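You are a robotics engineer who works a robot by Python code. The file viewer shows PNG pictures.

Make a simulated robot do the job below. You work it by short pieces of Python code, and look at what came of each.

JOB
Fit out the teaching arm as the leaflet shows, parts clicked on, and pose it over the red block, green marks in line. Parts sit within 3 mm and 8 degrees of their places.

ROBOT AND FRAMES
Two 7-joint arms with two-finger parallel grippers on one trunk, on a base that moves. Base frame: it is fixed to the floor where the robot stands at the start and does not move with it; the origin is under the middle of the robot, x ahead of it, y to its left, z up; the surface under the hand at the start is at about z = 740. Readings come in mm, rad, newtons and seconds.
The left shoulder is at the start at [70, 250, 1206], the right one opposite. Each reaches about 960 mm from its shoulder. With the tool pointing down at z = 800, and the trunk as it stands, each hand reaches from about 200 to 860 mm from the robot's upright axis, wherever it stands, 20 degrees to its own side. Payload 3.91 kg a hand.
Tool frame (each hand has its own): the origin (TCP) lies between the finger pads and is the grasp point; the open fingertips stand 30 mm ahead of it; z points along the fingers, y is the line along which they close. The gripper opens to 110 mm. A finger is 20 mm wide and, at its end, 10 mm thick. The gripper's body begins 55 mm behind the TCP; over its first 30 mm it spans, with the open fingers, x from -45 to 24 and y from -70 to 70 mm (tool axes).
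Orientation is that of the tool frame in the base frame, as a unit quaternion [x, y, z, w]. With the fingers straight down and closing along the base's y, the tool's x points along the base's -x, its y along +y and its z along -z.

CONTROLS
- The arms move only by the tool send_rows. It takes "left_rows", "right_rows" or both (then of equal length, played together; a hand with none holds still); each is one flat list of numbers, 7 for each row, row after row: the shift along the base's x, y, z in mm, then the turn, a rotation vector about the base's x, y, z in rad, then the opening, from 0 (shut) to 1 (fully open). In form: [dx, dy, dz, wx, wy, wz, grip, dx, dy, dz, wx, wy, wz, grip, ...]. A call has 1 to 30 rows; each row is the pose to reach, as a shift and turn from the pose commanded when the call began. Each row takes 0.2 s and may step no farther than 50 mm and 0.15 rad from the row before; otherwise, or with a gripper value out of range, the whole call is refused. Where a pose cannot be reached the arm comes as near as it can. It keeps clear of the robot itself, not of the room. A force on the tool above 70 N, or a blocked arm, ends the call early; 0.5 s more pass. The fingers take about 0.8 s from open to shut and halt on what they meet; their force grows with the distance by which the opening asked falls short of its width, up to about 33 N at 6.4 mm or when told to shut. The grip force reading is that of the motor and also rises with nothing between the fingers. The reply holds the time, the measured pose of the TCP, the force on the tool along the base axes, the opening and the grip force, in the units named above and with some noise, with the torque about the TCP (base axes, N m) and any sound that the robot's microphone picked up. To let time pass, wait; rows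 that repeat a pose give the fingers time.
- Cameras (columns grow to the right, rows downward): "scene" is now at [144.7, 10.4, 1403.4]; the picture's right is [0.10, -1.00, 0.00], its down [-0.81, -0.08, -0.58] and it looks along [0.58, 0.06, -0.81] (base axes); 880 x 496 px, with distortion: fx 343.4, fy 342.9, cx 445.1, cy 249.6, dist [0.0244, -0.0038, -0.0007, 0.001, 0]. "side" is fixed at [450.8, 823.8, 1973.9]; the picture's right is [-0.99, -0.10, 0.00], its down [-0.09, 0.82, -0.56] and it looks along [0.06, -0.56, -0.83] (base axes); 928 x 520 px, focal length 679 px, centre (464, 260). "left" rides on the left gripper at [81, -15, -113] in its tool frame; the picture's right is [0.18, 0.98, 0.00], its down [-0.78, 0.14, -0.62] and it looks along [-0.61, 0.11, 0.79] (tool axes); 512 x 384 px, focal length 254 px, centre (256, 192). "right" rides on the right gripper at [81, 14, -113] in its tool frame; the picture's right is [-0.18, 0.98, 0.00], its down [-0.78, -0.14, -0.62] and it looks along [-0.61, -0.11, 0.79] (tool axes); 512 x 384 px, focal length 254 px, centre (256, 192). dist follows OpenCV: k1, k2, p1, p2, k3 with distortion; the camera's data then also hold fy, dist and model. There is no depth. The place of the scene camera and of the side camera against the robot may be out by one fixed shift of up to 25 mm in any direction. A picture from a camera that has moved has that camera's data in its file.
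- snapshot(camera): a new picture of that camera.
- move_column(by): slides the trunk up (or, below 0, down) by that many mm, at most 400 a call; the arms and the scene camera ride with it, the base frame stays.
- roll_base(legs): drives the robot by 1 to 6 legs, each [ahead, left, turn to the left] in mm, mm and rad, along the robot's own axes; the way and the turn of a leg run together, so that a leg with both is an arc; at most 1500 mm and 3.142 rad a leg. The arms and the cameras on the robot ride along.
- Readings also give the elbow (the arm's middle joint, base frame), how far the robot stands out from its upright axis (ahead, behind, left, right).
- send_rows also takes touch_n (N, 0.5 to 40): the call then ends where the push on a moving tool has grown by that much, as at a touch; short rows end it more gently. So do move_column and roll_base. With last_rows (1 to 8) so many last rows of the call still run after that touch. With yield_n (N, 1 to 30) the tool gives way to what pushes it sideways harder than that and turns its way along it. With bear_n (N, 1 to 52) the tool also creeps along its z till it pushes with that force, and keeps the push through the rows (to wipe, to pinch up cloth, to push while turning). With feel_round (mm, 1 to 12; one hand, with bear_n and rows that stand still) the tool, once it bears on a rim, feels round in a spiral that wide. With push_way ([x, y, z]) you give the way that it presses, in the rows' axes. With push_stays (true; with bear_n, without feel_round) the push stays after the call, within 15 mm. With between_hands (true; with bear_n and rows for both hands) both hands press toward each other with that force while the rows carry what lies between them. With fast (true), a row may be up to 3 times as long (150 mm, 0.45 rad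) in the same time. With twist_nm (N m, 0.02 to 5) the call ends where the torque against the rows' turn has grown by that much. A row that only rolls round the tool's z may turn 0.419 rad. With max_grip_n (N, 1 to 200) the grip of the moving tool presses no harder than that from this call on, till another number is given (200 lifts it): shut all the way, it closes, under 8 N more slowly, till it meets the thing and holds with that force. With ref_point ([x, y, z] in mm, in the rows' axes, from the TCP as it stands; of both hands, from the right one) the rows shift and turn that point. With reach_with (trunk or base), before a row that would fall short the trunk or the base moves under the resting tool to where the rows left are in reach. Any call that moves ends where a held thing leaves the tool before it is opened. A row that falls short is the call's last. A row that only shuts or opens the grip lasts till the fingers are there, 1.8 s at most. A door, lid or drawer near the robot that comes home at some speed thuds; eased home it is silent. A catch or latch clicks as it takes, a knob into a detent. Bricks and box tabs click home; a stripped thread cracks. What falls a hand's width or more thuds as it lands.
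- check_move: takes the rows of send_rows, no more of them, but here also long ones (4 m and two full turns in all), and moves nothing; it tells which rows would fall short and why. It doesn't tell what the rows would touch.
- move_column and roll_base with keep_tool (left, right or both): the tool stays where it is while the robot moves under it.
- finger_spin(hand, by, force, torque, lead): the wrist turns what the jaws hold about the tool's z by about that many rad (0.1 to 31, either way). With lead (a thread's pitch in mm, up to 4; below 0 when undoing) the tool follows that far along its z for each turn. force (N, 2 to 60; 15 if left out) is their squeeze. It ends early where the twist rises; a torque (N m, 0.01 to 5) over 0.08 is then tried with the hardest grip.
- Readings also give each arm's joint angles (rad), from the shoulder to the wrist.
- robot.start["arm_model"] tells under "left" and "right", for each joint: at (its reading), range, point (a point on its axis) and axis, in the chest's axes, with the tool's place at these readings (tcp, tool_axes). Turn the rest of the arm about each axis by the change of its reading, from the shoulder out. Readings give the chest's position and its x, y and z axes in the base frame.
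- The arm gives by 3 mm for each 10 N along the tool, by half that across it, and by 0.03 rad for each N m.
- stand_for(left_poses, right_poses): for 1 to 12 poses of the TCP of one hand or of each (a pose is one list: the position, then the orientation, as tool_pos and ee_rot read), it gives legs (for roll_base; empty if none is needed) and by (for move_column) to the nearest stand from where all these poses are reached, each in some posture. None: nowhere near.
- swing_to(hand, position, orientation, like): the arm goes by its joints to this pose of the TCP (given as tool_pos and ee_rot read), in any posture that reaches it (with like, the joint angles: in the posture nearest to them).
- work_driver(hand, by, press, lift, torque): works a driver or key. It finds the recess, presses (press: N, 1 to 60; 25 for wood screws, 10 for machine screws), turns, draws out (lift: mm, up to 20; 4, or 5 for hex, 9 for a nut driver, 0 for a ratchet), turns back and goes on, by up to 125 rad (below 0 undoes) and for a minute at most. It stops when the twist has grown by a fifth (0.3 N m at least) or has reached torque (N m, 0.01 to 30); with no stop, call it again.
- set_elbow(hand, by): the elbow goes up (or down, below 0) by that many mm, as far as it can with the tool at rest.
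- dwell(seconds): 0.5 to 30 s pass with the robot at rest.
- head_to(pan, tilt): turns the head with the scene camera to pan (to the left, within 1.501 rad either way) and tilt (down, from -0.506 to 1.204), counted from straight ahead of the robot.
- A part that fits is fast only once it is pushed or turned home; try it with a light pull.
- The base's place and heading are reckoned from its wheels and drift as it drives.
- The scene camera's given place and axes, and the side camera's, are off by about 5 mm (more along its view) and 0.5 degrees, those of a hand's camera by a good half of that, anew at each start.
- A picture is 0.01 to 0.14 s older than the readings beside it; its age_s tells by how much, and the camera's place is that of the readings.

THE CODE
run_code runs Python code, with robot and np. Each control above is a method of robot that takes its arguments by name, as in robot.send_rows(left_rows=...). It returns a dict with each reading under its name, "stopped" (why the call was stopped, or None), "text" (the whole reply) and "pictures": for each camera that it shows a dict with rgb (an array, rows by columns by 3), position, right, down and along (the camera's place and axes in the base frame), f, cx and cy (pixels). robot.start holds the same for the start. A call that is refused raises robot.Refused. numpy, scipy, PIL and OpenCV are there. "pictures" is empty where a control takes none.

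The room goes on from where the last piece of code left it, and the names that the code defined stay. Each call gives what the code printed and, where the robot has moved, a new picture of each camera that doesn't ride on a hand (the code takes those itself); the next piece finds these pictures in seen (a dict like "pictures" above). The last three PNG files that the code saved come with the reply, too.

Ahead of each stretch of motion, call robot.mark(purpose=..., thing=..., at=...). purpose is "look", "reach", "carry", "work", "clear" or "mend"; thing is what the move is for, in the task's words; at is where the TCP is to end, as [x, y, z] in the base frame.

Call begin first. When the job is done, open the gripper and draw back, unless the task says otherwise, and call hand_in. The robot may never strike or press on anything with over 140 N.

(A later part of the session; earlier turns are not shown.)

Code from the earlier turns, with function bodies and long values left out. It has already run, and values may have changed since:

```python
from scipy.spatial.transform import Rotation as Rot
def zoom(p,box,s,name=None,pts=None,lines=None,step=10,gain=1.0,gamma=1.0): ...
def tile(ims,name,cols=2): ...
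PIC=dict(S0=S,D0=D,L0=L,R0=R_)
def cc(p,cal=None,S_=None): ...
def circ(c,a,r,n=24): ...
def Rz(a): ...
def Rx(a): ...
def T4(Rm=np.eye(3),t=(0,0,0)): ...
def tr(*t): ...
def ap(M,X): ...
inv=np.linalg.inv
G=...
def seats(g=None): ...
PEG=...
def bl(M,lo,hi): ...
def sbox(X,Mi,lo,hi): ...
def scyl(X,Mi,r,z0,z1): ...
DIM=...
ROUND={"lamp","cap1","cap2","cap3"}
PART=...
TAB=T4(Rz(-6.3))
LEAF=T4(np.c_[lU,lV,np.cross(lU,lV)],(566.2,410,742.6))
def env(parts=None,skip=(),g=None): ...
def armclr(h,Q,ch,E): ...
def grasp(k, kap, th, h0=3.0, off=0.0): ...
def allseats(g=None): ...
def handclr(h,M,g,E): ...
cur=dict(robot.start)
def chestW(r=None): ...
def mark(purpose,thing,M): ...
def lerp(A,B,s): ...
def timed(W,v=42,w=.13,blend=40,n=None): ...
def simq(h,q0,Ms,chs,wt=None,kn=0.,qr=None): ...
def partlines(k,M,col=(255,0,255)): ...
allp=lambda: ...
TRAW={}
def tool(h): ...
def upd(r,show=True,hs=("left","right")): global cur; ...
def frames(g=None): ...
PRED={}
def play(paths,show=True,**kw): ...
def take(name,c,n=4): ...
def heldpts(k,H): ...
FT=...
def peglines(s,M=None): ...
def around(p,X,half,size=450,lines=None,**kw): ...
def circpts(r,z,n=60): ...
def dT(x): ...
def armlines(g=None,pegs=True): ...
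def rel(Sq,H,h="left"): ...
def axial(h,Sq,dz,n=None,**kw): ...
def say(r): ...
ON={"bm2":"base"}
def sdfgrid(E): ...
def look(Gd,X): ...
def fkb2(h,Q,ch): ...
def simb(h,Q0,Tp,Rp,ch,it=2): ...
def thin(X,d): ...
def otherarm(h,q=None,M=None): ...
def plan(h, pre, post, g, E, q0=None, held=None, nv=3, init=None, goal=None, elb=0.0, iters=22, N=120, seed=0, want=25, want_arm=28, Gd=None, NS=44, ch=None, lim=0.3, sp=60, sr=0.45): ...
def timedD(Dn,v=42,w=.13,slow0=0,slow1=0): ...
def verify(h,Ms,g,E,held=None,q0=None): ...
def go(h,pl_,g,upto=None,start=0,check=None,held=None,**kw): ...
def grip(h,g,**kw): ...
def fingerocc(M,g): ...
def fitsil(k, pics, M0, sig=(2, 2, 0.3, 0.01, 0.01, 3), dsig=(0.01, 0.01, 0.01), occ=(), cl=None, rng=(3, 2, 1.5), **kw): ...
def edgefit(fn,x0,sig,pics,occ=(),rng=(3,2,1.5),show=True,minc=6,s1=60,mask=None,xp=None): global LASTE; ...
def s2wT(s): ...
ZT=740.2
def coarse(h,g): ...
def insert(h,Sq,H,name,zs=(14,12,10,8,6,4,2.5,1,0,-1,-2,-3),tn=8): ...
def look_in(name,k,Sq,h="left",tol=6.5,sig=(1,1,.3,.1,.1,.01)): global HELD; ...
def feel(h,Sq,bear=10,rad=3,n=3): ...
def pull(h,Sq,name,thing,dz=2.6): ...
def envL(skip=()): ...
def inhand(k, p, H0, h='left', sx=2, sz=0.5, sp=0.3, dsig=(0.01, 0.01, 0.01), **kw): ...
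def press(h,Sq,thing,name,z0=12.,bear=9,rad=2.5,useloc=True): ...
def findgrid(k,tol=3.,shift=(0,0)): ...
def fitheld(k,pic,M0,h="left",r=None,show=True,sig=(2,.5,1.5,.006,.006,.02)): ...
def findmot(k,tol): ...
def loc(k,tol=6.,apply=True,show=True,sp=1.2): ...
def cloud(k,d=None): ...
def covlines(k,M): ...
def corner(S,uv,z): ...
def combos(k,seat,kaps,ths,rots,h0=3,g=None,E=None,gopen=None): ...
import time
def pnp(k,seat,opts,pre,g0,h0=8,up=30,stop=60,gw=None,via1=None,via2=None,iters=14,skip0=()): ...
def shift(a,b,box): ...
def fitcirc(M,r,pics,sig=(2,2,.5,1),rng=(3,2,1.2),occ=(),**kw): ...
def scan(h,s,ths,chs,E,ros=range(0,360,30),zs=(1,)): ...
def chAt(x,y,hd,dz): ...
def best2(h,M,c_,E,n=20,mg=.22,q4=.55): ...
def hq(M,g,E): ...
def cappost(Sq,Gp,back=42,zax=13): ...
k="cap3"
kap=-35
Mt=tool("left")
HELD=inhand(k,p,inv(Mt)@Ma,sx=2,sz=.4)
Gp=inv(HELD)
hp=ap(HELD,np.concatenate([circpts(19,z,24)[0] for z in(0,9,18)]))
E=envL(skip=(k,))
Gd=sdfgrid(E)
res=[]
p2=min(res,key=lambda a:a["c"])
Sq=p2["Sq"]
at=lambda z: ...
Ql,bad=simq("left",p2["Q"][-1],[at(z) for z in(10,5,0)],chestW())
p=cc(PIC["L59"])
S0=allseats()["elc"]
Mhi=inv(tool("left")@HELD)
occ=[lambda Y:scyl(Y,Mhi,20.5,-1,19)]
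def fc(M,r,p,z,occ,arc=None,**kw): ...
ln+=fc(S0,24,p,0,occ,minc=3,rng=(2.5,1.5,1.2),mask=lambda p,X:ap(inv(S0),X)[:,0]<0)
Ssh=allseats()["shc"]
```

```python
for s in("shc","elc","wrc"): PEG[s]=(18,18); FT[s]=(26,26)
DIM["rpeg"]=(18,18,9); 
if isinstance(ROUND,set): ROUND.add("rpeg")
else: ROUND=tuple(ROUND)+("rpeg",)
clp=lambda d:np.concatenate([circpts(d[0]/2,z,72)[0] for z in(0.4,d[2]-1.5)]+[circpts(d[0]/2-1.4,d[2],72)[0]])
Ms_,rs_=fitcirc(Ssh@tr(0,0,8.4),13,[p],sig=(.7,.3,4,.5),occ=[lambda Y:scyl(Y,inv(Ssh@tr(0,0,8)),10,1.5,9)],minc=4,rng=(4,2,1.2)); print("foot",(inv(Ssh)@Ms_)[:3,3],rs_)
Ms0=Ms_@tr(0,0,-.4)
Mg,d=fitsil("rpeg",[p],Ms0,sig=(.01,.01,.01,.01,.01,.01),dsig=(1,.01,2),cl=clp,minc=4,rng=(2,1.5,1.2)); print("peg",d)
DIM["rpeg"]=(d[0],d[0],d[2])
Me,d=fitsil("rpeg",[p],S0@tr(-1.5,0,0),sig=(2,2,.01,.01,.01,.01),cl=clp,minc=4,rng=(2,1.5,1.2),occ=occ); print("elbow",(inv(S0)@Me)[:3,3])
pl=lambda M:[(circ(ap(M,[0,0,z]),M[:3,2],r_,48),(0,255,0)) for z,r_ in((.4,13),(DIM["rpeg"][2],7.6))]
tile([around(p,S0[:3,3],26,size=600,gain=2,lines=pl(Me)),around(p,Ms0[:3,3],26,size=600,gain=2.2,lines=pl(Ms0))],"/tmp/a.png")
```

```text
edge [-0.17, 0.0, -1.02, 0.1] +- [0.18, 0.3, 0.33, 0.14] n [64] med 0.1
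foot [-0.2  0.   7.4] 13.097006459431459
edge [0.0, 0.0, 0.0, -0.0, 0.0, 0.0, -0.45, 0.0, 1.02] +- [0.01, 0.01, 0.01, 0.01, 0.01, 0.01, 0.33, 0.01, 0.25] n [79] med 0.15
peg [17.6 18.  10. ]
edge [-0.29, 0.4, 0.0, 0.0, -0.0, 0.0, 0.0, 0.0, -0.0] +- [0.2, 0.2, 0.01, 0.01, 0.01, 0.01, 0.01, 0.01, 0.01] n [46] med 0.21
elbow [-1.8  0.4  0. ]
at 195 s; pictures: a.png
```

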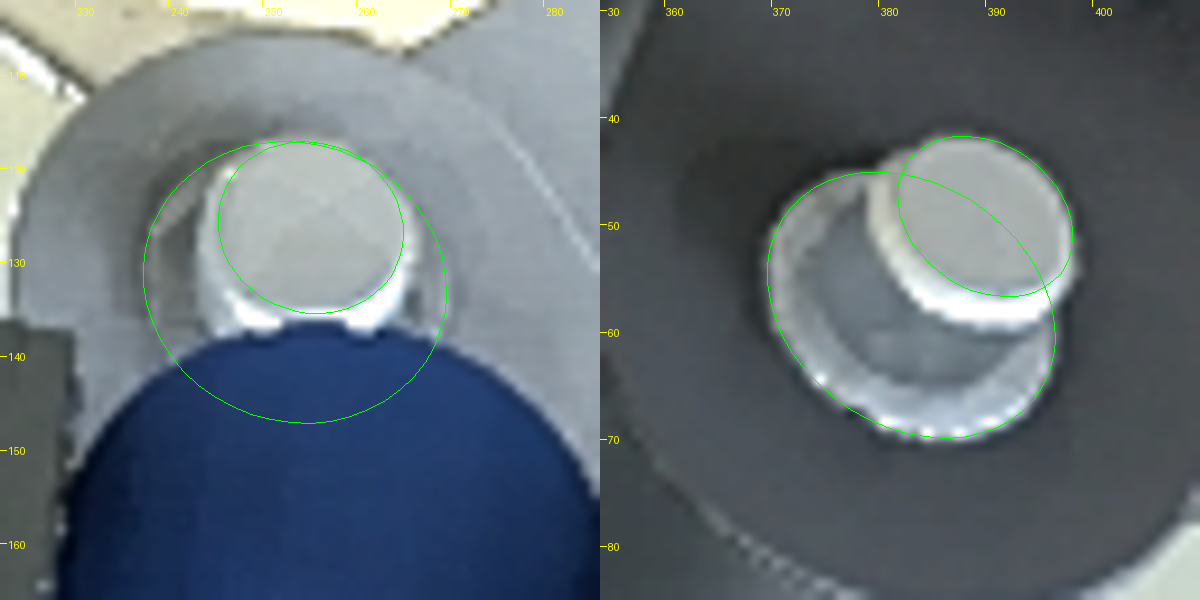

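```python
G["fsh"]=33.0; G["a1"]=119.9
_seats0=seats
def seats(g=None):
    g=G if g is None else g; St=_seats0(g); St["shc"]=frames(g)["sh"]@tr(0,g["fsh"],0)@T4(Rx(-90)); return St
_env0=env
def env(parts=None,skip=(),g=None):
    E=_env0(parts,skip,g); g=G if g is None else g; F=frames(g); Pi,Ti=inv(F["plate"]),inv(F["tur"])
    if "tur" in E: E["tur"]=lambda X:np.minimum(scyl(X,Pi,52,0,72),sbox(X,Ti,(-29,1,0),(29,g["fsh"],g["hs"]+29)))
    return E
Selc=S0@tr(-1.67,.25,.4); Sq=Selc@inv(S0)@Sq
mark("carry","blue cap",at(1))
r=play({"left":(timed([tool("left"),at(14.5)],v=15,n=5),None)},show=False); say(r)
take("L60","left"); loc("L60"); p=cc(PIC["L60"]); rel(Sq,HELD); take("R60","right"); pr=cc(PIC["R60"])
tile([zoom(p,(0,0,512,384),1.3,step=50,lines=armlines()),around(p,Sq[:3,3],32,size=500,gain=1.5,lines=[(circ(Sq[:3,3],Sq[:3,2],24.3,60),(0,255,0))]),around(pr,Sq[:3,3],50,size=500,lines=partlines(k,tool("left")@HELD))],"/tmp/a.png",cols=3)
```

```text
t 196.5 heard None stop 
loc L60 n 11 dx [ 0.6 -0.1 -0.4] dr [ 0.8 -1.1  0.5] rms 0.11
  in seat [ 0.   1.  15.1] [ 0.1 -0.1 -0.1] F [-0.4 -0.   1. ] T [0.0, 0.02, -0.03]
at 196 s; pictures: scene, side, a.png
```

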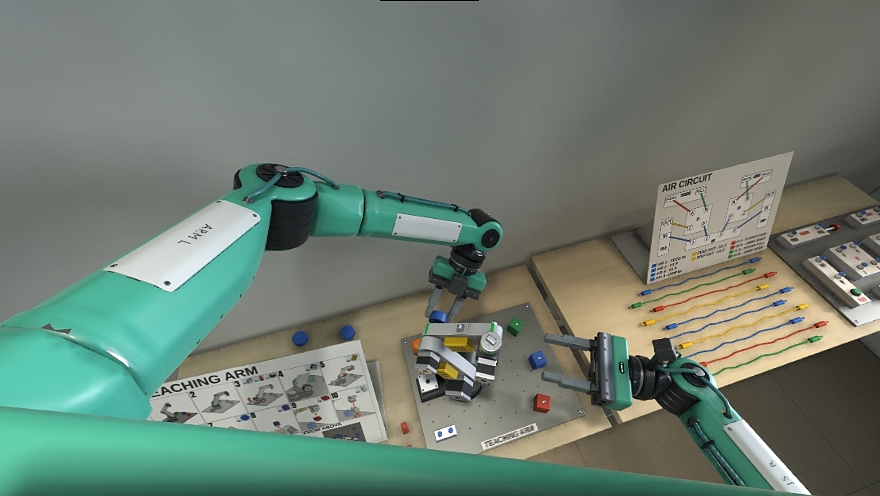

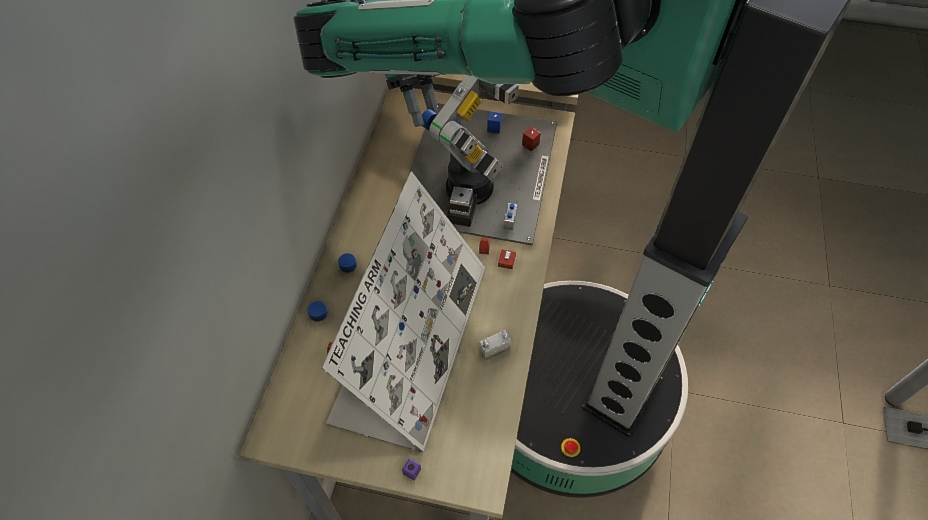

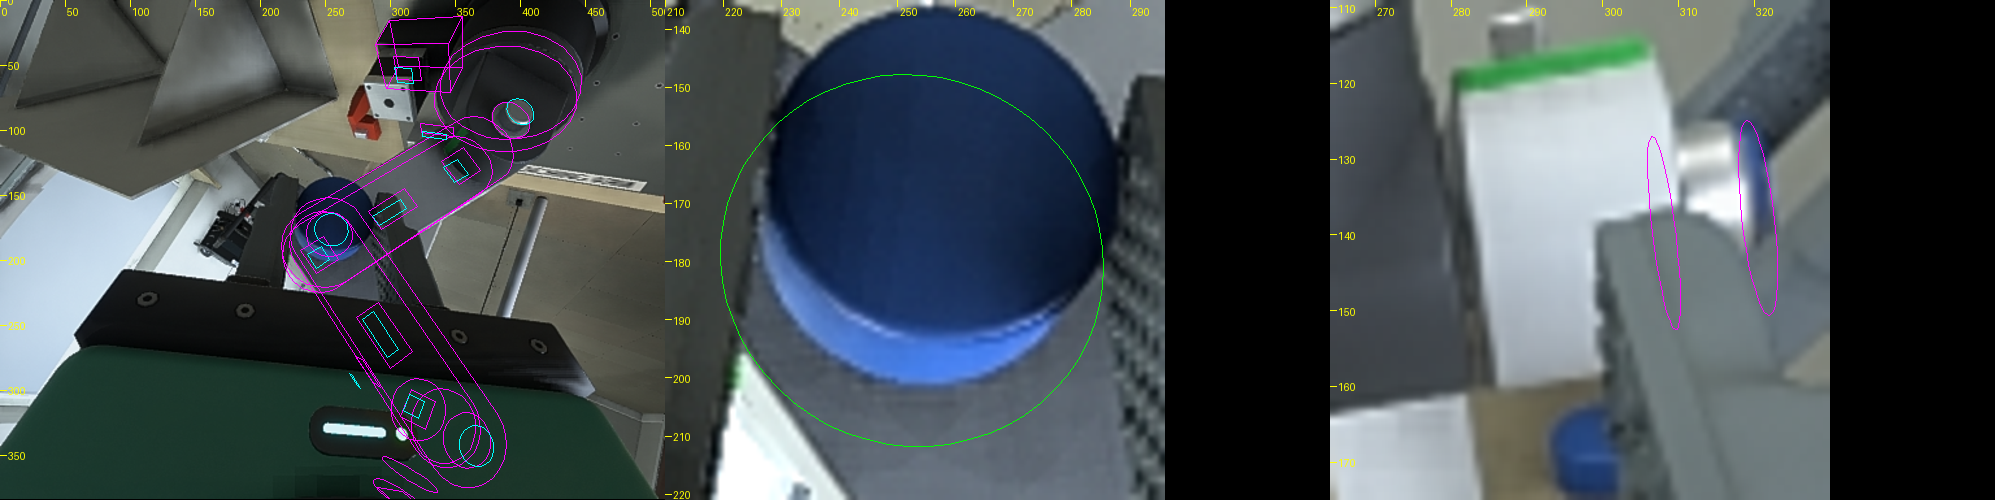

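```python
r=press("left",Sq,"blue cap","L61",z0=12,bear=6); say(r); p=cc(PIC["L61"]); take("R61","right")
H2=inhand(k,p,HELD,sx=1,sz=.3)
tile([zoom(p,(0,0,512,384),1.3,step=50,lines=armlines()),zoom(cc(PIC["R61"]),(210,60,350,200),3.5)],"/tmp/a.png",cols=2)
```

```text
{'left_mean force': [1.84, -1.92, 0.0], 'right_mean force': [0.1, -0.08, 0.18], 'the left tool went since the first touch': [-1.1, 0.4, 0.3], 'heard': 'snap', 'stopped in row 2 (left hand)': 'it sank and bears again, or is held from two sides; the commanded pose is now the measured one'} 199.6 stopped in row 2 (left hand): it sank and bears again, or is held from two sides; the commanded pose is now the measured one
  in seat [-0.5  0.2  2.9] [-0.2 -0.2  0.4] F [ 0.5 -0.6  2.2] T [-0.05, -0.07, 0.02]
t 199.6 heard snap stop stopped in row 2 (left hand): it sank and bears again, or is
edge [-0.01, 0.03, 0.14, 0.0, 0.01, 0.0, 0.0, 0.0, 0.0] +- [0.13, 0.16, 0.27, 0.1, 0.1, 0.01, 0.01, 0.01, 0.01] n [67] med 0.24
held [-14.1   0.   29.3] was [-14.2   0.1  29.4] dim [37.6 37.6 18.2]
at 200 s; pictures: scene, side, a.png
```

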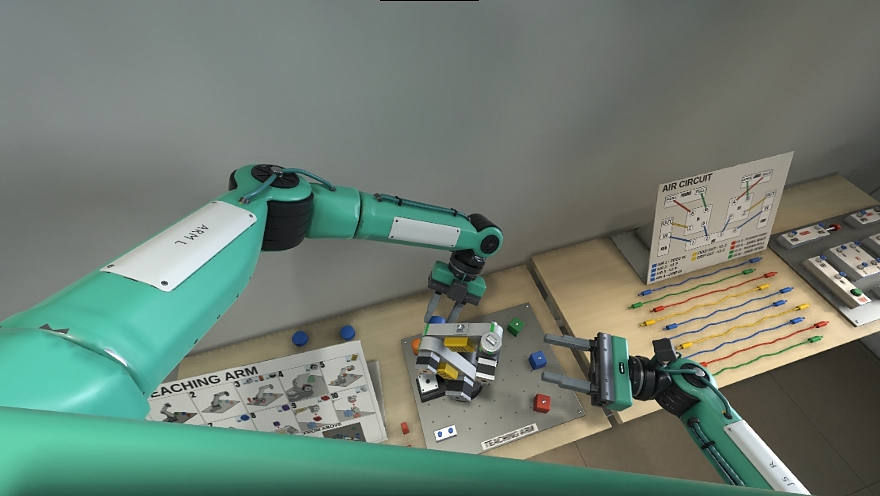

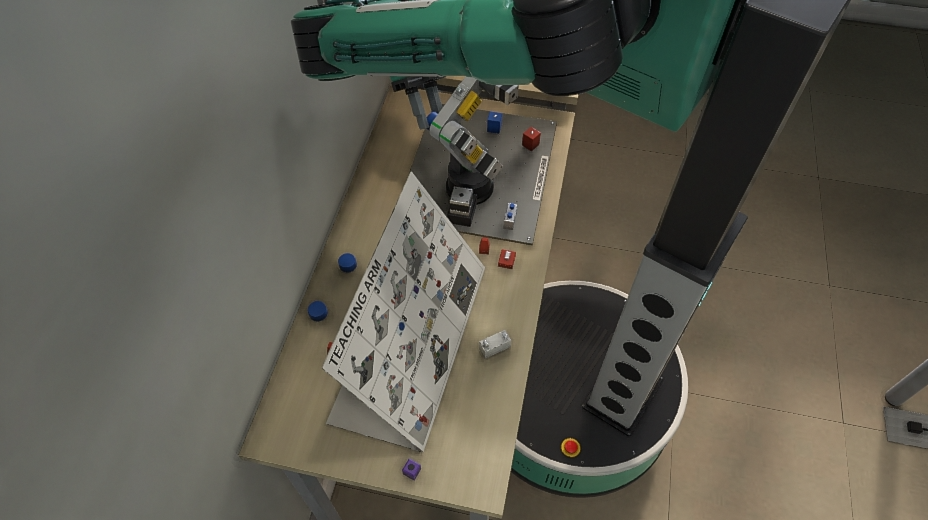

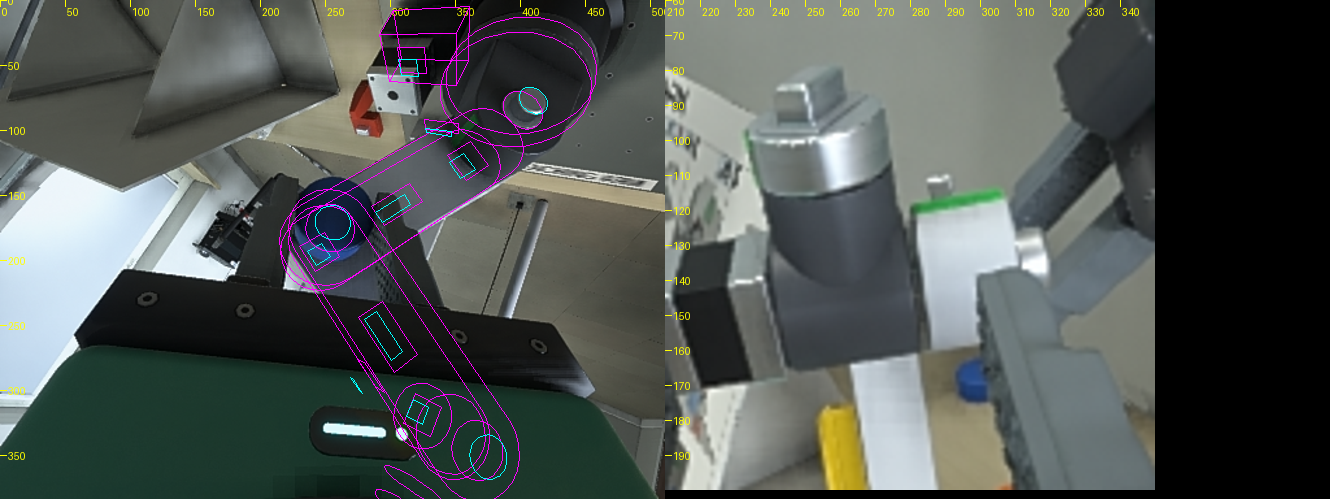

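```python
Pseat=tool("left")@HELD
pull("left",Sq,"L62","blue cap",dz=3.6); p=cc(PIC["L62"]); H2=inhand(k,p,HELD,sx=1,sz=1)
PART[k]=allseats()["elc"]@tr(0,0,1.5); ON[k]="elc"; Sprev=Sq.copy()
```

```text
t 200.1 heard None stop 
  in seat [-0.5  0.3  3. ] [-0.1 -0.1  0.4] F [-0.8 -0.5 -3.1] T [-0.07, -0.04, -0.02]
edge [-0.09, 0.14, 0.57, -0.0, 0.0, 0.0, 0.0, 0.0, 0.0] +- [0.16, 0.19, 0.52, 0.1, 0.1, 0.01, 0.01, 0.01, 0.01] n [68] med 0.18
held [-13.8   0.   28.9] was [-14.2   0.1  29.4] dim [37.6 37.6 18.2]
at 200 s; pictures: scene, side
```

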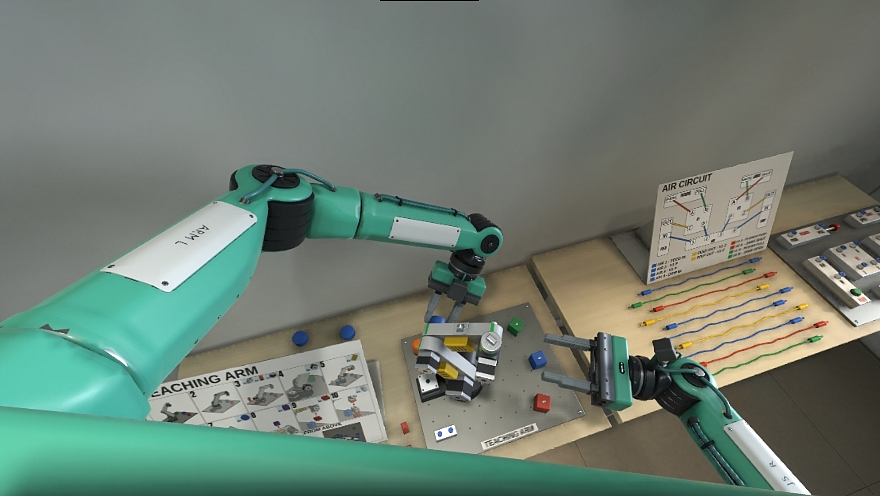

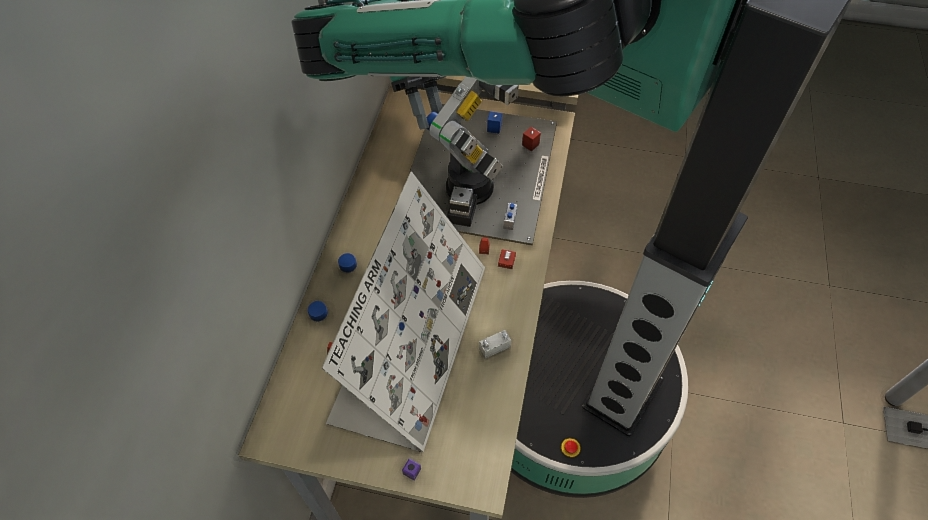

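```python
ch=chestW(); print(ch[0]); chs={dz:(ch[0]+[0,0,dz],ch[1]) for dz in(0,-50,-100,-150)}; E=env(skip=("cap1","cap2"))
def tab(kind,name,th,rng_):
    L={dz:[] for dz in chs}; Ec=env(skip=(name,)) if kind=="pick" else E
    for a in rng_:
        if kind=="pick": M=PART[name]@grasp(name,a,th); Ms=[M]; Mh=M
        else: Gp_=grasp("cap1",0,th); S_=allseats()[name]@T4(Rz(a)); Ms=cappost(S_,Gp_); Mh=S_@tr(0,0,1)@Gp_
        bs={dz:min(best2("left",M,c_,Ec,n=24,mg=.2) for M in Ms) for dz,c_ in chs.items()}
        if max(bs.values())<5: continue
        hc=handclr("left",Mh,50,Ec); m=min(hc[0][0]+8,hc[1][0]) if kind=="pick" else hc[1][0]
        for dz,b in bs.items(): L[dz].append((int(min(m,b)),a))
    print(kind,name,th,{dz:max(v) if v else None for dz,v in L.items()})
for th in(-45,-50,-55,-60): tab("pick","cap1",th,range(20,100,5)); tab("place","shc",th,range(75,150,8))
for th in(-24,-28,-32,-38,-45): tab("pick","cap2",th,range(-20,70,5)); tab("place","wrc",th,range(90,170,8))
```

```text
[ 219.5  -24.  1476.4]
pick cap1 -45 {0: (22, 60), -50: (22, 60), -100: (27, 55), -150: (27, 55)}
place shc -45 {0: (-99, 107), -50: (44, 99), -100: (50, 107), -150: (50, 107)}
pick cap1 -50 {0: (19, 65), -50: (23, 60), -100: (26, 55), -150: (30, 55)}
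place shc -50 {0: (43, 91), -50: (43, 99), -100: (44, 107), -150: (48, 115)}
pick cap1 -55 {0: (15, 70), -50: (21, 65), -100: (26, 60), -150: (30, 55)}
place shc -55 {0: (38, 91), -50: (38, 107), -100: (38, 107), -150: (43, 115)}
pick cap1 -60 {0: (-7, 60), -50: (21, 65), -100: (21, 65), -150: (21, 65)}
place shc -60 {0: (33, 107), -50: (33, 107), -100: (39, 115), -150: (39, 115)}
pick cap2 -24 {0: (8, 35), -50: (8, 35), -100: (8, 35), -150: (8, 35)}
place wrc -24 {0: (-99, 114), -50: (16, 114), -100: (16, 114), -150: (16, 114)}
pick cap2 -28 {0: (17, 30), -50: (17, 30), -100: (14, 30), -150: (16, 30)}
place wrc -28 {0: (11, 106), -50: (20, 114), -100: (29, 122), -150: (29, 122)}
pick cap2 -32 {0: (14, 35), -50: (16, 35), -100: (12, 35), -150: (14, 35)}
place wrc -32 {0: (35, 122), -50: (35, 122), -100: (35, 122), -150: (35, 122)}
pick cap2 -38 {0: (11, 45), -50: (15, 40), -100: (11, 45), -150: (13, 40)}
place wrc -38 {0: (57, 130), -50: (57, 130), -100: (57, 130), -150: (56, 130)}
pick cap2 -45 {0: (10, 50), -50: (14, 45), -100: (14, 45), -150: (12, 45)}
place wrc -45 {0: (64, 130), -50: (59, 130), -100: (62, 138), -150: (64, 130)}
at 200 s; pictures: none, as the robot has not moved
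```

```python
k="cap1"; E=envL(skip=(k,)); Gd=sdfgrid(E); M0=tool("left"); pre=[M0,tr(*(Sprev[:3,2]*14))@M0@tr(0,0,-28)]; out=[]; t0=time.time()
for kap,th in((60,-48),(65,-50)):
    Gp=grasp(k,kap,th); Mp=PART[k]@Gp; print("pick",kap,handclr("left",Mp,50,E),end=" ")
    a=plan("left",pre,[tr(0,0,20)@Mp@tr(0,0,-15),Mp],50,E,Gd=Gd,iters=26,init=dict(via=[(700,-200,1000),(740,-130,900),(760,-70,830)]))
    for ro in(92,100):
        Sq_=allseats()["shc"]@T4(Rz(ro-kap)); print("   place",ro,end=" ")
        b=plan("left",[Mp,tr(0,0,25)@Mp],cappost(Sq_,Gp),38,E,Gd=Gd,q0=a["Q"][-1],held=heldpts(k,inv(Gp)),iters=22,nv=3,init=dict(via=[(760,-70,840),(720,-180,890),(660,-260,920)]))
        out.append((round(a["c"]+b["c"],1),kap,th,ro,a,b))
out.sort(key=lambda o:o[0]); print([o[:4] for o in out],time.time()-t0)
```

```text
pick 60 ((28.0, 'wall'), (24.0, 'wall')) {'c': 9.8, 'hand': 18, 'short': 4, 'arm': 18, 'armend': 18, 'self': 221, 'lim': 0.28, 'j': 6, 'err': 1.4, 'Lq': 3.0, 'Lt': 440, 'La': 2.2, 'minq6': 1.33} elbow by 0 q [0.88, 0.19, -2.27, 0.87, 0.97, -1.33, -0.28]
   place 92 {'c': 10.6, 'hand': 14, 'short': 0, 'arm': 28, 'armend': 47, 'self': 175, 'lim': 0.07, 'j': 2, 'err': 0.8, 'Lq': 3.0, 'Lt': 433, 'La': 2.2, 'minq6': 1.35} elbow by 0 q [0.89, -0.18, -1.78, 0.48, 1.7, -1.58, -2.57]
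   place 100 {'c': 14.8, 'hand': 14, 'short': 0, 'arm': 28, 'armend': 58, 'self': 164, 'lim': -0.02, 'j': 2, 'err': 1.0, 'Lq': 3.0, 'Lt': 440, 'La': 2.1, 'minq6': 1.35} elbow by 0 q [0.88, -0.27, -1.83, 0.34, 1.66, -1.64, -2.52]
pick 65 ((28.0, 'wall'), (19.5, 'wall')) {'c': 8.3, 'hand': 18, 'short': 4, 'arm': 24, 'armend': 24, 'self': 213, 'lim': 0.28, 'j': 6, 'err': 1.7, 'Lq': 3.1, 'Lt': 455, 'La': 2.2, 'minq6': 1.36} elbow by 0 q [0.86, 0.15, -2.27, 0.77, 1.05, -1.36, -0.29]
   place 92 {'c': 8.9, 'hand': 14, 'short': 0, 'arm': 32, 'armend': 52, 'self': 180, 'lim': 0.11, 'j': 2, 'err': 0.7, 'Lq': 2.9, 'Lt': 434, 'La': 2.2, 'minq6': 1.38} elbow by 0 q [0.9, -0.14, -1.79, 0.56, 1.69, -1.54, -2.52]
   place 100 {'c': 11.7, 'hand': 14, 'short': 0, 'arm': 32, 'armend': 61, 'self': 171, 'lim': 0.03, 'j': 2, 'err': 0.7, 'Lq': 2.9, 'Lt': 436, 'La': 2.2, 'minq6': 1.38} elbow by 0 q [0.89, -0.23, -1.82, 0.45, 1.64, -1.6, -2.46]
[(17.2, 65, -50, 92), (20.0, 65, -50, 100), (20.4, 60, -48, 92), (24.6, 60, -48, 100)] 49.70278596878052
at 200 s; pictures: none, as the robot has not moved
```

```python
DZ=-70; c2=(ch[0]+[0,0,DZ],ch[1]); out=[]
for kap,th in((58,-48),(62,-50)):
    Gp=grasp(k,kap,th); Mp=PART[k]@Gp; Mpre=tr(0,0,20)@Mp@tr(0,0,-15); print("pick",kap,handclr("left",Mp,50,E),end=" ")
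    goal=lambda Q:np.maximum(30-armclr("left",Q,(ch[0]+[0,0,DZ-29],ch[1]),E)[0],0)*.4
    a=plan("left",pre,[tr(0,0,-DZ)@Mpre],50,E,Gd=Gd,iters=26,init=dict(via=[(700,-200,1020),(730,-130,950),(750,-70,890)]),goal=goal,want=28,want_arm=35)
    Ql,bad=simq("left",a["Q"][-1],[lerp(Mpre,Mp,s) for s in(0,.3,.6,1)],c2); print("  arm at pick",armclr("left",Ql,c2,E)[0],Ql[-1].round(2))
    for ro in(100,):
        Sq_=allseats()["shc"]@T4(Rz(ro-kap)); print("   place",ro,end=" ")
        b=plan("left",[Mp,tr(0,0,25)@Mp],cappost(Sq_,Gp),38,E,Gd=Gd,q0=Ql[-1],ch=c2,held=heldpts(k,inv(Gp)),iters=22,nv=3,init=dict(via=[(760,-70,840),(720,-180,890),(660,-260,920)]))
        out.append((round(a["c"]+b["c"],1),kap,th,ro,a,b))
out.sort(key=lambda o:o[0]); print([o[:4] for o in out])
```

```text
pick 58 ((28.1, 'wall'), (26.2, 'wall')) {'c': 7.2, 'hand': 18, 'short': 4, 'arm': 33, 'armend': 33, 'self': 239, 'lim': 0.28, 'j': 6, 'err': 0.9, 'Lq': 2.7, 'Lt': 388, 'La': 2.2, 'minq6': 1.49} elbow by 0 q [1.09, 0.33, -2.26, 1.31, 0.96, -1.51, -0.18]
  arm at pick [30.2 29.9 30.2 28.8] [ 1.   0.3 -2.3  1.2  0.9 -1.4 -0.2]
   place 100 {'c': 7.7, 'hand': 14, 'short': 0, 'arm': 31, 'armend': 57, 'self': 199, 'lim': 0.16, 'j': 2, 'err': 0.5, 'Lq': 2.7, 'Lt': 447, 'La': 2.1, 'minq6': 1.47} elbow by 0 q [1.02, -0.09, -1.83, 0.8, 1.75, -1.66, -2.27]
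pick 62 ((27.9, 'wall'), (22.7, 'wall')) {'c': 7.3, 'hand': 18, 'short': 3, 'arm': 33, 'armend': 33, 'self': 237, 'lim': 0.28, 'j': 6, 'err': 0.9, 'Lq': 2.8, 'Lt': 434, 'La': 2.3, 'minq6': 1.51} elbow by 0 q [1.08, 0.3, -2.26, 1.25, 1.02, -1.53, -0.16]
  arm at pick [38.6 36.4 34.8 33.8] [ 1.   0.3 -2.3  1.1  1.  -1.5 -0.2]
   place 100 {'c': 7.3, 'hand': 14, 'short': 0, 'arm': 30, 'armend': 62, 'self': 201, 'lim': 0.18, 'j': 2, 'err': 0.6, 'Lq': 2.6, 'Lt': 436, 'La': 2.1, 'minq6': 1.5} elbow by 0 q [1.01, -0.07, -1.8, 0.85, 1.69, -1.65, -2.24]
[(14.6, 62, -50, 100), (14.9, 58, -48, 100)]
at 200 s; pictures: none, as the robot has not moved
```

```python
_,kap,th,ro,pa,pb=out[1]; Gp=grasp(k,kap,th); Mp=PART[k]@Gp
verify("left",pa["Ms"],50,envL(skip=(k,)))
mark("clear","blue cap",pre[1]); grip("left",48)
mark("reach","second blue cap",Mp)
r=go("left",pa,(48,50))
take("L63","left"); loc("L63"); p=cc(PIC["L63"])
WL=[(ap(TAB,[[846,-400,z],[846,546,z]]),(0,255,0)) for z in(ZT,)]
tile([zoom(p,(0,0,512,384),1.5,step=50,lines=allp()+WL+bl(LEAF,(0,0,-1),(421,302,0)))],"/tmp/a.png")
```

```text
verify n 47 fing (5.8, 'cap3', 0) body (18.1, 'wall', 4) held None arm 33 46 miss 0.2 q [1.09, 0.33, -2.26, 1.31, 0.96, -1.51, -0.18]
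grip left 47.4 0.0 F [-0.1, 0.3, 0.4] T [-0.01, -0.02, -0.02] None None
t 205.7 stop None {} pos [773.2  -5.3 872. ] err [1.503, 0.006] F [-0.8, 0.1, 0.3] w 48.7 
  q [1.05, 0.36, -2.19, 1.34, 0.89, -1.56, -0.19] pred [1.09, 0.33, -2.26, 1.31, 0.96, -1.51, -0.18]
loc L63 n 0 dx [0. 0. 0.] dr [0. 0. 0.] rms 0.0
at 206 s; pictures: scene, side, a.png
```

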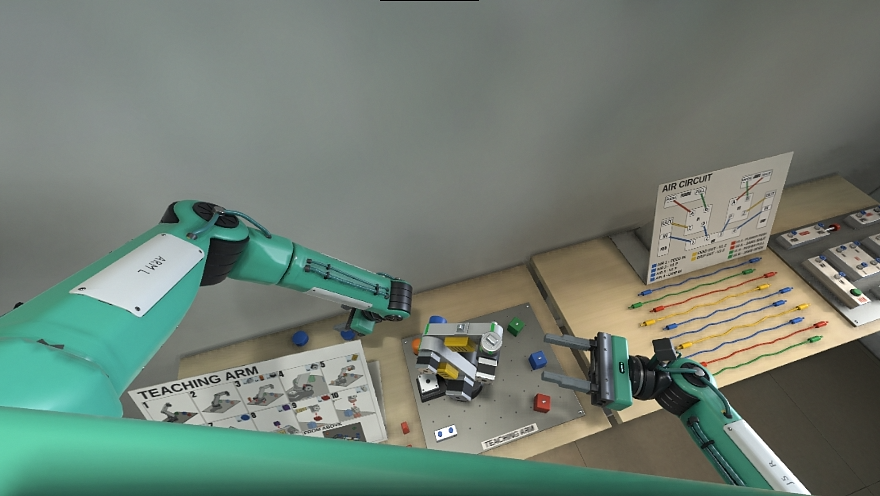

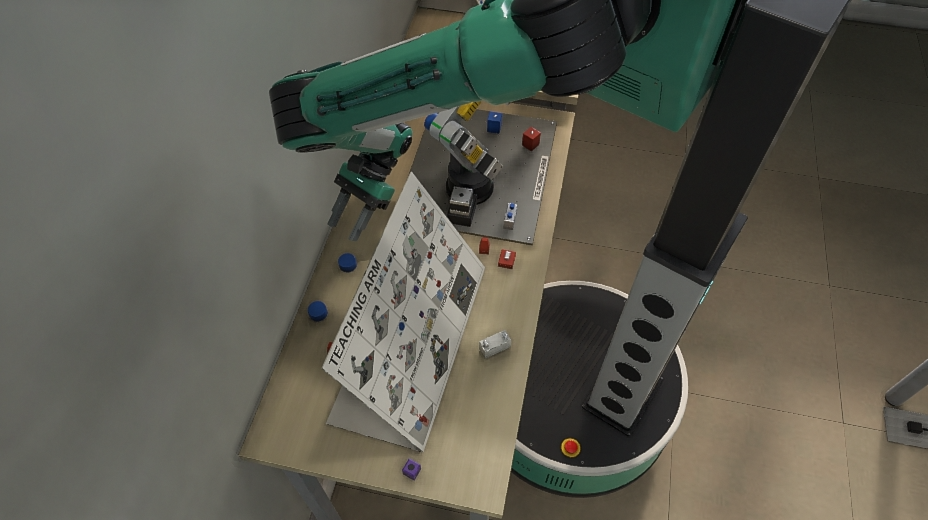

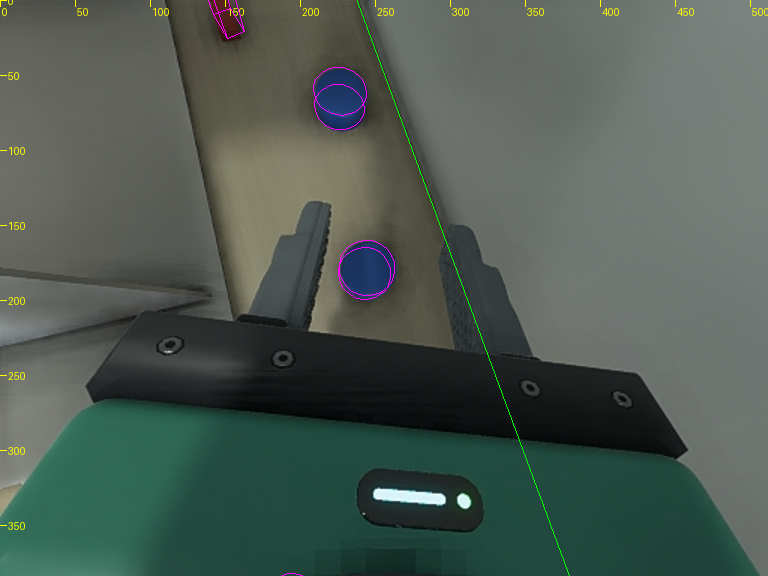

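```python
ch=chestW(); c2=(ch[0]+[0,0,DZ],ch[1]); print("arm after",armclr("left",np.array(cur["left_joint angles"]),c2,E), "right",armclr("right",np.array(cur["right_joint angles"]),c2,env()),handclr("right",tr(0,0,DZ)@tool("right"),56,env()))
def column(by,**kw):
    r=robot.move_column(by=by,**kw)
    for h in TRAW: PRED[h]=(None,0)
    upd(r,False); say(r); print(chestW()[0],tool("left")[:3,3],tool("right")[:3,3]); return r
mark("reach","second blue cap",Mp); r=column(DZ)
take("L64","left"); p=cc(PIC["L64"])
Ma,d=fitsil(k,[p],PART[k],sig=(3,3,.3,.01,.01,.01),rng=(6,3,2)); print(Ma[:3,3],PART[k][:3,3],d)
tile([zoom(p,(0,0,512,384),1.3,step=50,lines=allp()+WL),around(p,ap(Ma,[0,0,10]),40,size=500,lines=partlines(k,Ma))],"/tmp/a.png")
assert np.linalg.norm(Ma[:3,3]-PART[k][:3,3])<4
PART[k]=Ma; Mp=Ma@Gp
r=play({"left":(timed([tool("left"),Mp],v=16,n=4),50)},show=False); say(r); print(tool("left")[:3,3]-Mp[:3,3],r["left_wrist_force"])
r=grip("left",0)
take("L65","left"); p=cc(PIC["L65"]); Mt=tool("left")
HELD=inhand(k,p,inv(Mt)@Ma,sx=2,sz=.4); print(inv(Gp)[:3,3],np.degrees(Rot.from_matrix((Gp@HELD)[:3,:3]).as_rotvec()))
tile([zoom(p,(0,0,512,384),1.3,step=50,lines=allp()),around(p,ap(Ma,[0,0,10]),32,size=500,lines=partlines(k,Mt@HELD))],"/tmp/b.png")
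```

```text
arm after (array([25.2]), array([236.7])) right (array([184.5]), array([268.4])) ((70.8, 'fo'), (142.2, 'fo'))
t 207.1 heard None stop 
[ 220.1  -24.  1406.5] [773.7  -4.5 802.9] [ 434.  -342.5 1013.2]
edge [0.69, 0.72, -0.01, -0.0, -0.0, -0.0, -0.0, 0.0, -0.0] +- [0.16, 0.15, 0.29, 0.01, 0.01, 0.01, 0.01, 0.01, 0.01] n [74] med 0.12
[787.6  18.3 740.2] [786.9  17.6 740.2] [37.6 37.6 18.2]
t 208.3 heard None stop 
[ 0.5 -0.3 -0.4] [-1.3, 0.1, 0.6]
grip left 37.1 33.1 F [1.1, 0.0, 0.3] T [-0.02, 0.01, -0.01] None None
edge [0.45, -0.34, 0.34, -0.0, 0.01, -0.0, 0.0, 0.0, 0.0] +- [0.18, 0.16, 0.36, 0.1, 0.1, 0.01, 0.01, 0.01, 0.01] n [65] med 0.34
held [-12.1   0.1  31. ] was [-12.4  -0.5  31.2] dim [37.6 37.6 18.2]
[-12.7  -0.   31.5] [-0.3 -0.2 -0.1]
at 209 s; pictures: scene, side, a.png, b.png
```

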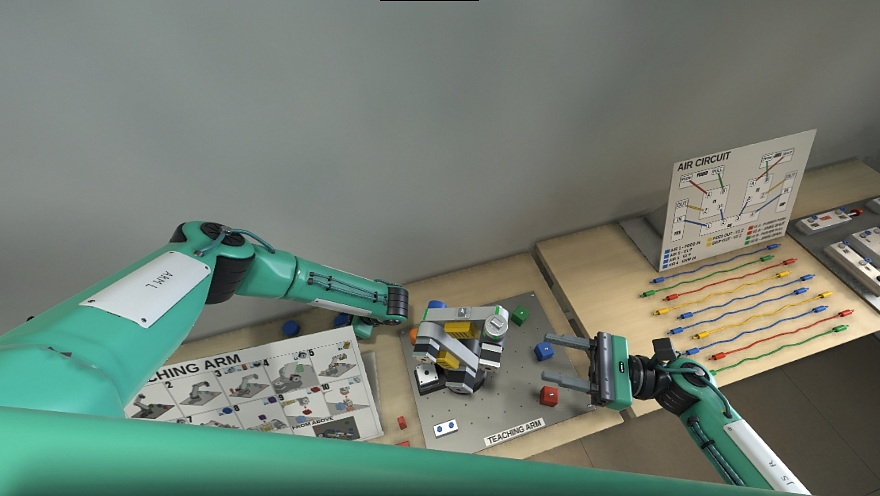

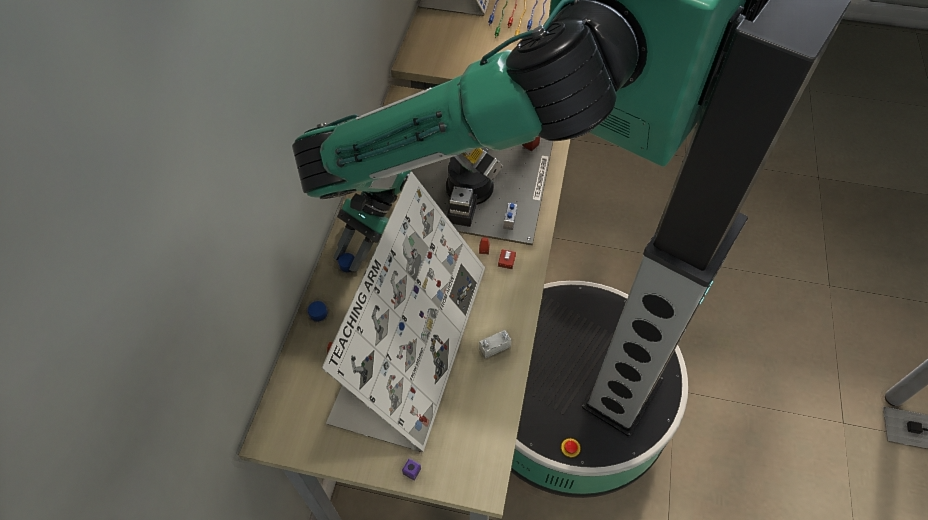

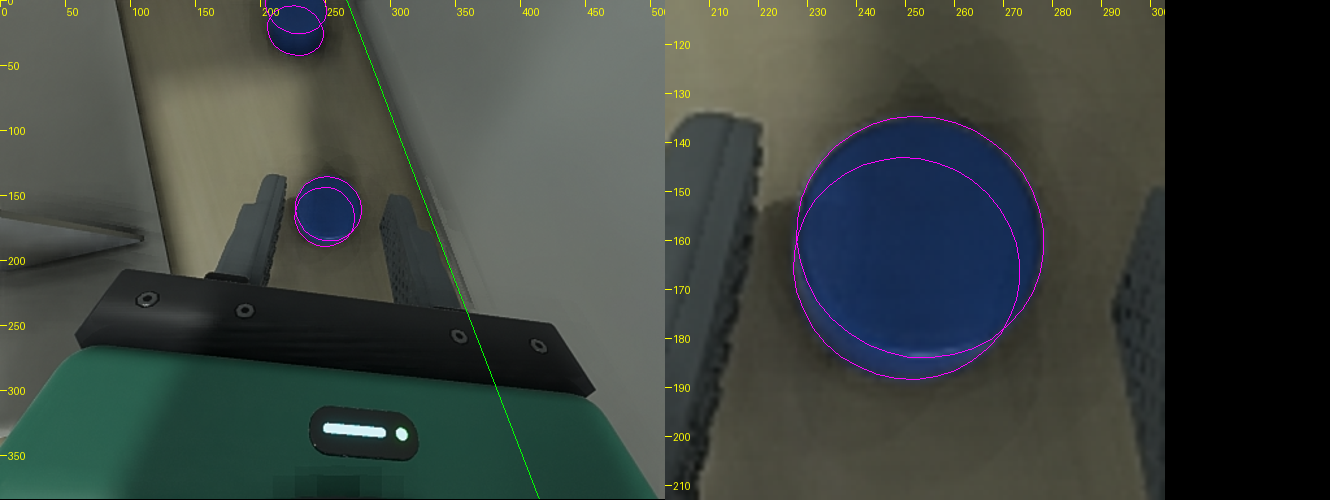

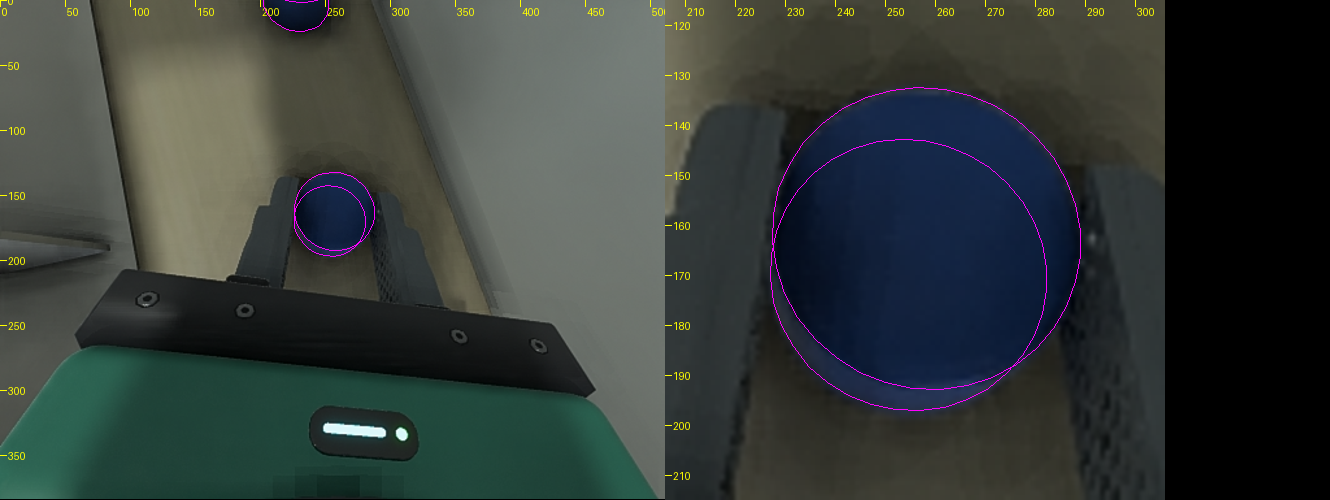

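```python
Gp=inv(HELD); hp=ap(HELD,np.concatenate([circpts(19,z,24)[0] for z in(0,9,18)])); E=envL(skip=(k,)); Gd=sdfgrid(E); res=[]
for ro,sd in((100,0),(96,1),(104,2)):
    Sq_=allseats()["shc"]@T4(Rz(ro-kap))
    b=plan("left",[Mt,tr(0,0,25)@Mt],cappost(Sq_,Gp),38,E,Gd=Gd,held=hp,iters=28,nv=3,seed=sd,want=28,want_arm=32,init=dict(via=[(760,-70,840),(720,-180,890),(660,-260,920)]))
    b["Sq"]=Sq_; res.append(b); n=len(b["Ms"])-b["npost"]; verify("left",b["Ms"][3:n],38,E,hp,q0=b["Q"][2])
p2=min(res,key=lambda a:a["c"]); Sq=p2["Sq"]; at=lambda z:Sq@tr(0,0,z)@inv(HELD)
print(np.round([M[:3,3] for M in p2["Ms"][::4]])); print(p2["Q"][::4].round(2))
Ql,bad=simq("left",p2["Q"][-1],[at(z) for z in(10,5,0)],chestW()); print(Ql[-1].round(2),bad,armclr("left",Ql,chestW(),E),handclr("left",at(1),38,E),handclr("left",at(1),48,E))
```

```text
{'c': 8.6, 'hand': 18, 'short': 0, 'arm': 29, 'armend': 58, 'self': 199, 'lim': 0.16, 'j': 2, 'err': 1.1, 'Lq': 2.9, 'Lt': 458, 'La': 2.2, 'minq6': 1.37} elbow by 0 q [1.02, -0.09, -1.83, 0.8, 1.74, -1.67, -2.27]
verify n 44 fing (25.3, 'tur', 43) body (21.9, 'wall', 8) held (17.9, 'peg_shc', 43) arm 29 0 miss 0.1 q [1.08, -0.07, -1.8, 0.89, 1.77, -1.71, -2.21]
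{'c': 7.8, 'hand': 18, 'short': 0, 'arm': 29, 'armend': 53, 'self': 200, 'lim': 0.2, 'j': 2, 'err': 0.8, 'Lq': 2.7, 'Lt': 450, 'La': 2.1, 'minq6': 1.49} elbow by 0 q [0.99, -0.05, -1.75, 0.83, 1.7, -1.66, -2.31]
verify n 44 fing (25.9, 'tur', 43) body (20.7, 'wall', 8) held (18.3, 'peg_shc', 43) arm 29 0 miss 0.2 q [1.05, -0.03, -1.72, 0.93, 1.72, -1.71, -2.24]
{'c': 9.8, 'hand': 18, 'short': 0, 'arm': 29, 'armend': 64, 'self': 198, 'lim': 0.12, 'j': 2, 'err': 1.3, 'Lq': 3.1, 'Lt': 475, 'La': 2.4, 'minq6': 1.17} elbow by 0 q [1.05, -0.13, -1.91, 0.76, 1.8, -1.67, -2.24]
verify n 44 fing (25.0, 'tur', 43) body (17.4, 'wall', 8) held (17.5, 'peg_shc', 43) arm 29 0 miss 0.2 q [1.11, -0.12, -1.88, 0.84, 1.82, -1.71, -2.18]
[[ 780.    5.  770.]
 [ 780.    4.  801.]
 [ 777.  -26.  815.]
 [ 770.  -78.  820.]
 [ 758. -129.  830.]
 [ 743. -170.  849.]
 [ 725. -202.  867.]
 [ 706. -225.  878.]
 [ 685. -243.  887.]
 [ 660. -258.  901.]
 [ 634. -273.  918.]
 [ 615. -281.  922.]
 [ 606. -271.  872.]]
[[ 1.   0.4 -2.1  1.2  0.8 -1.5 -0.2]
 [ 1.   0.4 -2.1  1.3  0.9 -1.6 -0.3]
 [ 1.1  0.4 -2.1  1.3  0.9 -1.6 -0.4]
 [ 1.1  0.3 -2.   1.2  1.  -1.5 -0.6]
 [ 1.1  0.2 -2.   1.2  1.1 -1.5 -0.7]
 [ 1.1  0.1 -2.   1.2  1.1 -1.5 -0.8]
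 [ 1.1  0.1 -2.   1.2  1.2 -1.5 -0.9]
 [ 1.1  0.1 -1.9  1.2  1.2 -1.5 -1.1]
 [ 1.1  0.1 -1.9  1.2  1.3 -1.5 -1.4]
 [ 1.1  0.1 -1.8  1.2  1.5 -1.5 -1.7]
 [ 1.1  0.  -1.8  1.1  1.6 -1.6 -2. ]
 [ 1.1 -0.  -1.7  0.9  1.7 -1.7 -2.2]]
[ 1.  -0.  -1.8  0.9  1.7 -1.6 -2.3] 0.05129520786613284 (array([55.9, 60.2, 64.5]), array([169. , 170.2, 171.3])) ((3.1, 'tur'), (46.1, 'cap3')) ((3.1, 'tur'), (46.1, 'cap3'))
at 209 s; pictures: none, as the robot has not moved
```

```python
mark("carry","second blue cap",at(1))
r=go("left",p2,0)
take("L66","left"); loc("L66"); p=cc(PIC["L66"]); take("R66","right"); pr=cc(PIC["R66"])
S0=allseats()["shc"]
H2=inhand(k,p,HELD,sx=1,sz=.3)
Mhi=inv(tool("left")@HELD); occ=[lambda Y:scyl(Y,Mhi,20.5,-1,19)]
Me,d=fitsil("rpeg",[p],S0,sig=(2,2,.01,.01,.01,.01),cl=clp,minc=4,rng=(3,1.5,1.2),occ=occ); print("peg",(inv(S0)@Me)[:3,3],"cam",ap(inv(S0),p["position"]))
Mf,rf=fitcirc(S0@tr(0,0,.4),13.05,[p],sig=(2,2,.01,.1),occ=occ+[lambda Y:scyl(Y,inv(S0),10,1.5,10.5)],minc=4); print("foot",(inv(S0)@Mf)[:3,3])
tile([zoom(p,(0,0,512,384),1.5,step=50,lines=armlines()),around(p,S0[:3,3],32,size=570,gain=1.8,lines=pl(Me))],"/tmp/a.png")
zoom(pr,(0,0,512,384),1.5,step=50,name="/tmp/b.png")
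```

```text
t 213.5 stop None {} pos [ 610.3 -279.4  913.2] err [0.474, 0.003] F [0.2, 0.9, 0.3] w 37.1 
  q [1.04, -0.02, -1.71, 0.95, 1.72, -1.71, -2.23] pred [1.05, -0.03, -1.72, 0.93, 1.73, -1.71, -2.24]
loc L66 n 18 dx [ 1.8 -0.5 -0.5] dr [-0.2  0.5 -2.1] rms 0.13
edge [0.02, -0.17, 0.1, -0.0, 0.0, -0.0, 0.0, 0.0, 0.0] +- [0.16, 0.14, 0.28, 0.1, 0.1, 0.01, 0.01, 0.01, 0.01] n [63] med 0.26
held [-12.2   0.2  30.8] was [-12.1   0.1  31. ] dim [37.6 37.6 18.2]
edge [-0.28, -0.04, -0.0, 0.0, -0.0, 0.0, -0.0, 0.0, -0.0] +- [0.18, 0.23, 0.01, 0.01, 0.01, 0.01, 0.01, 0.01, 0.01] n [50] med 0.26
peg [-0.3 -0.  -0. ] cam [ -3.9 -86.4 187.9]
edge [-0.06, 0.05, 0.0, 0.03] +- [0.16, 0.37, 0.01, 0.08] n [36] med 0.15
foot [-0.1  0.1  0.4]
at 213 s; pictures: scene, side, a.png, b.png
```

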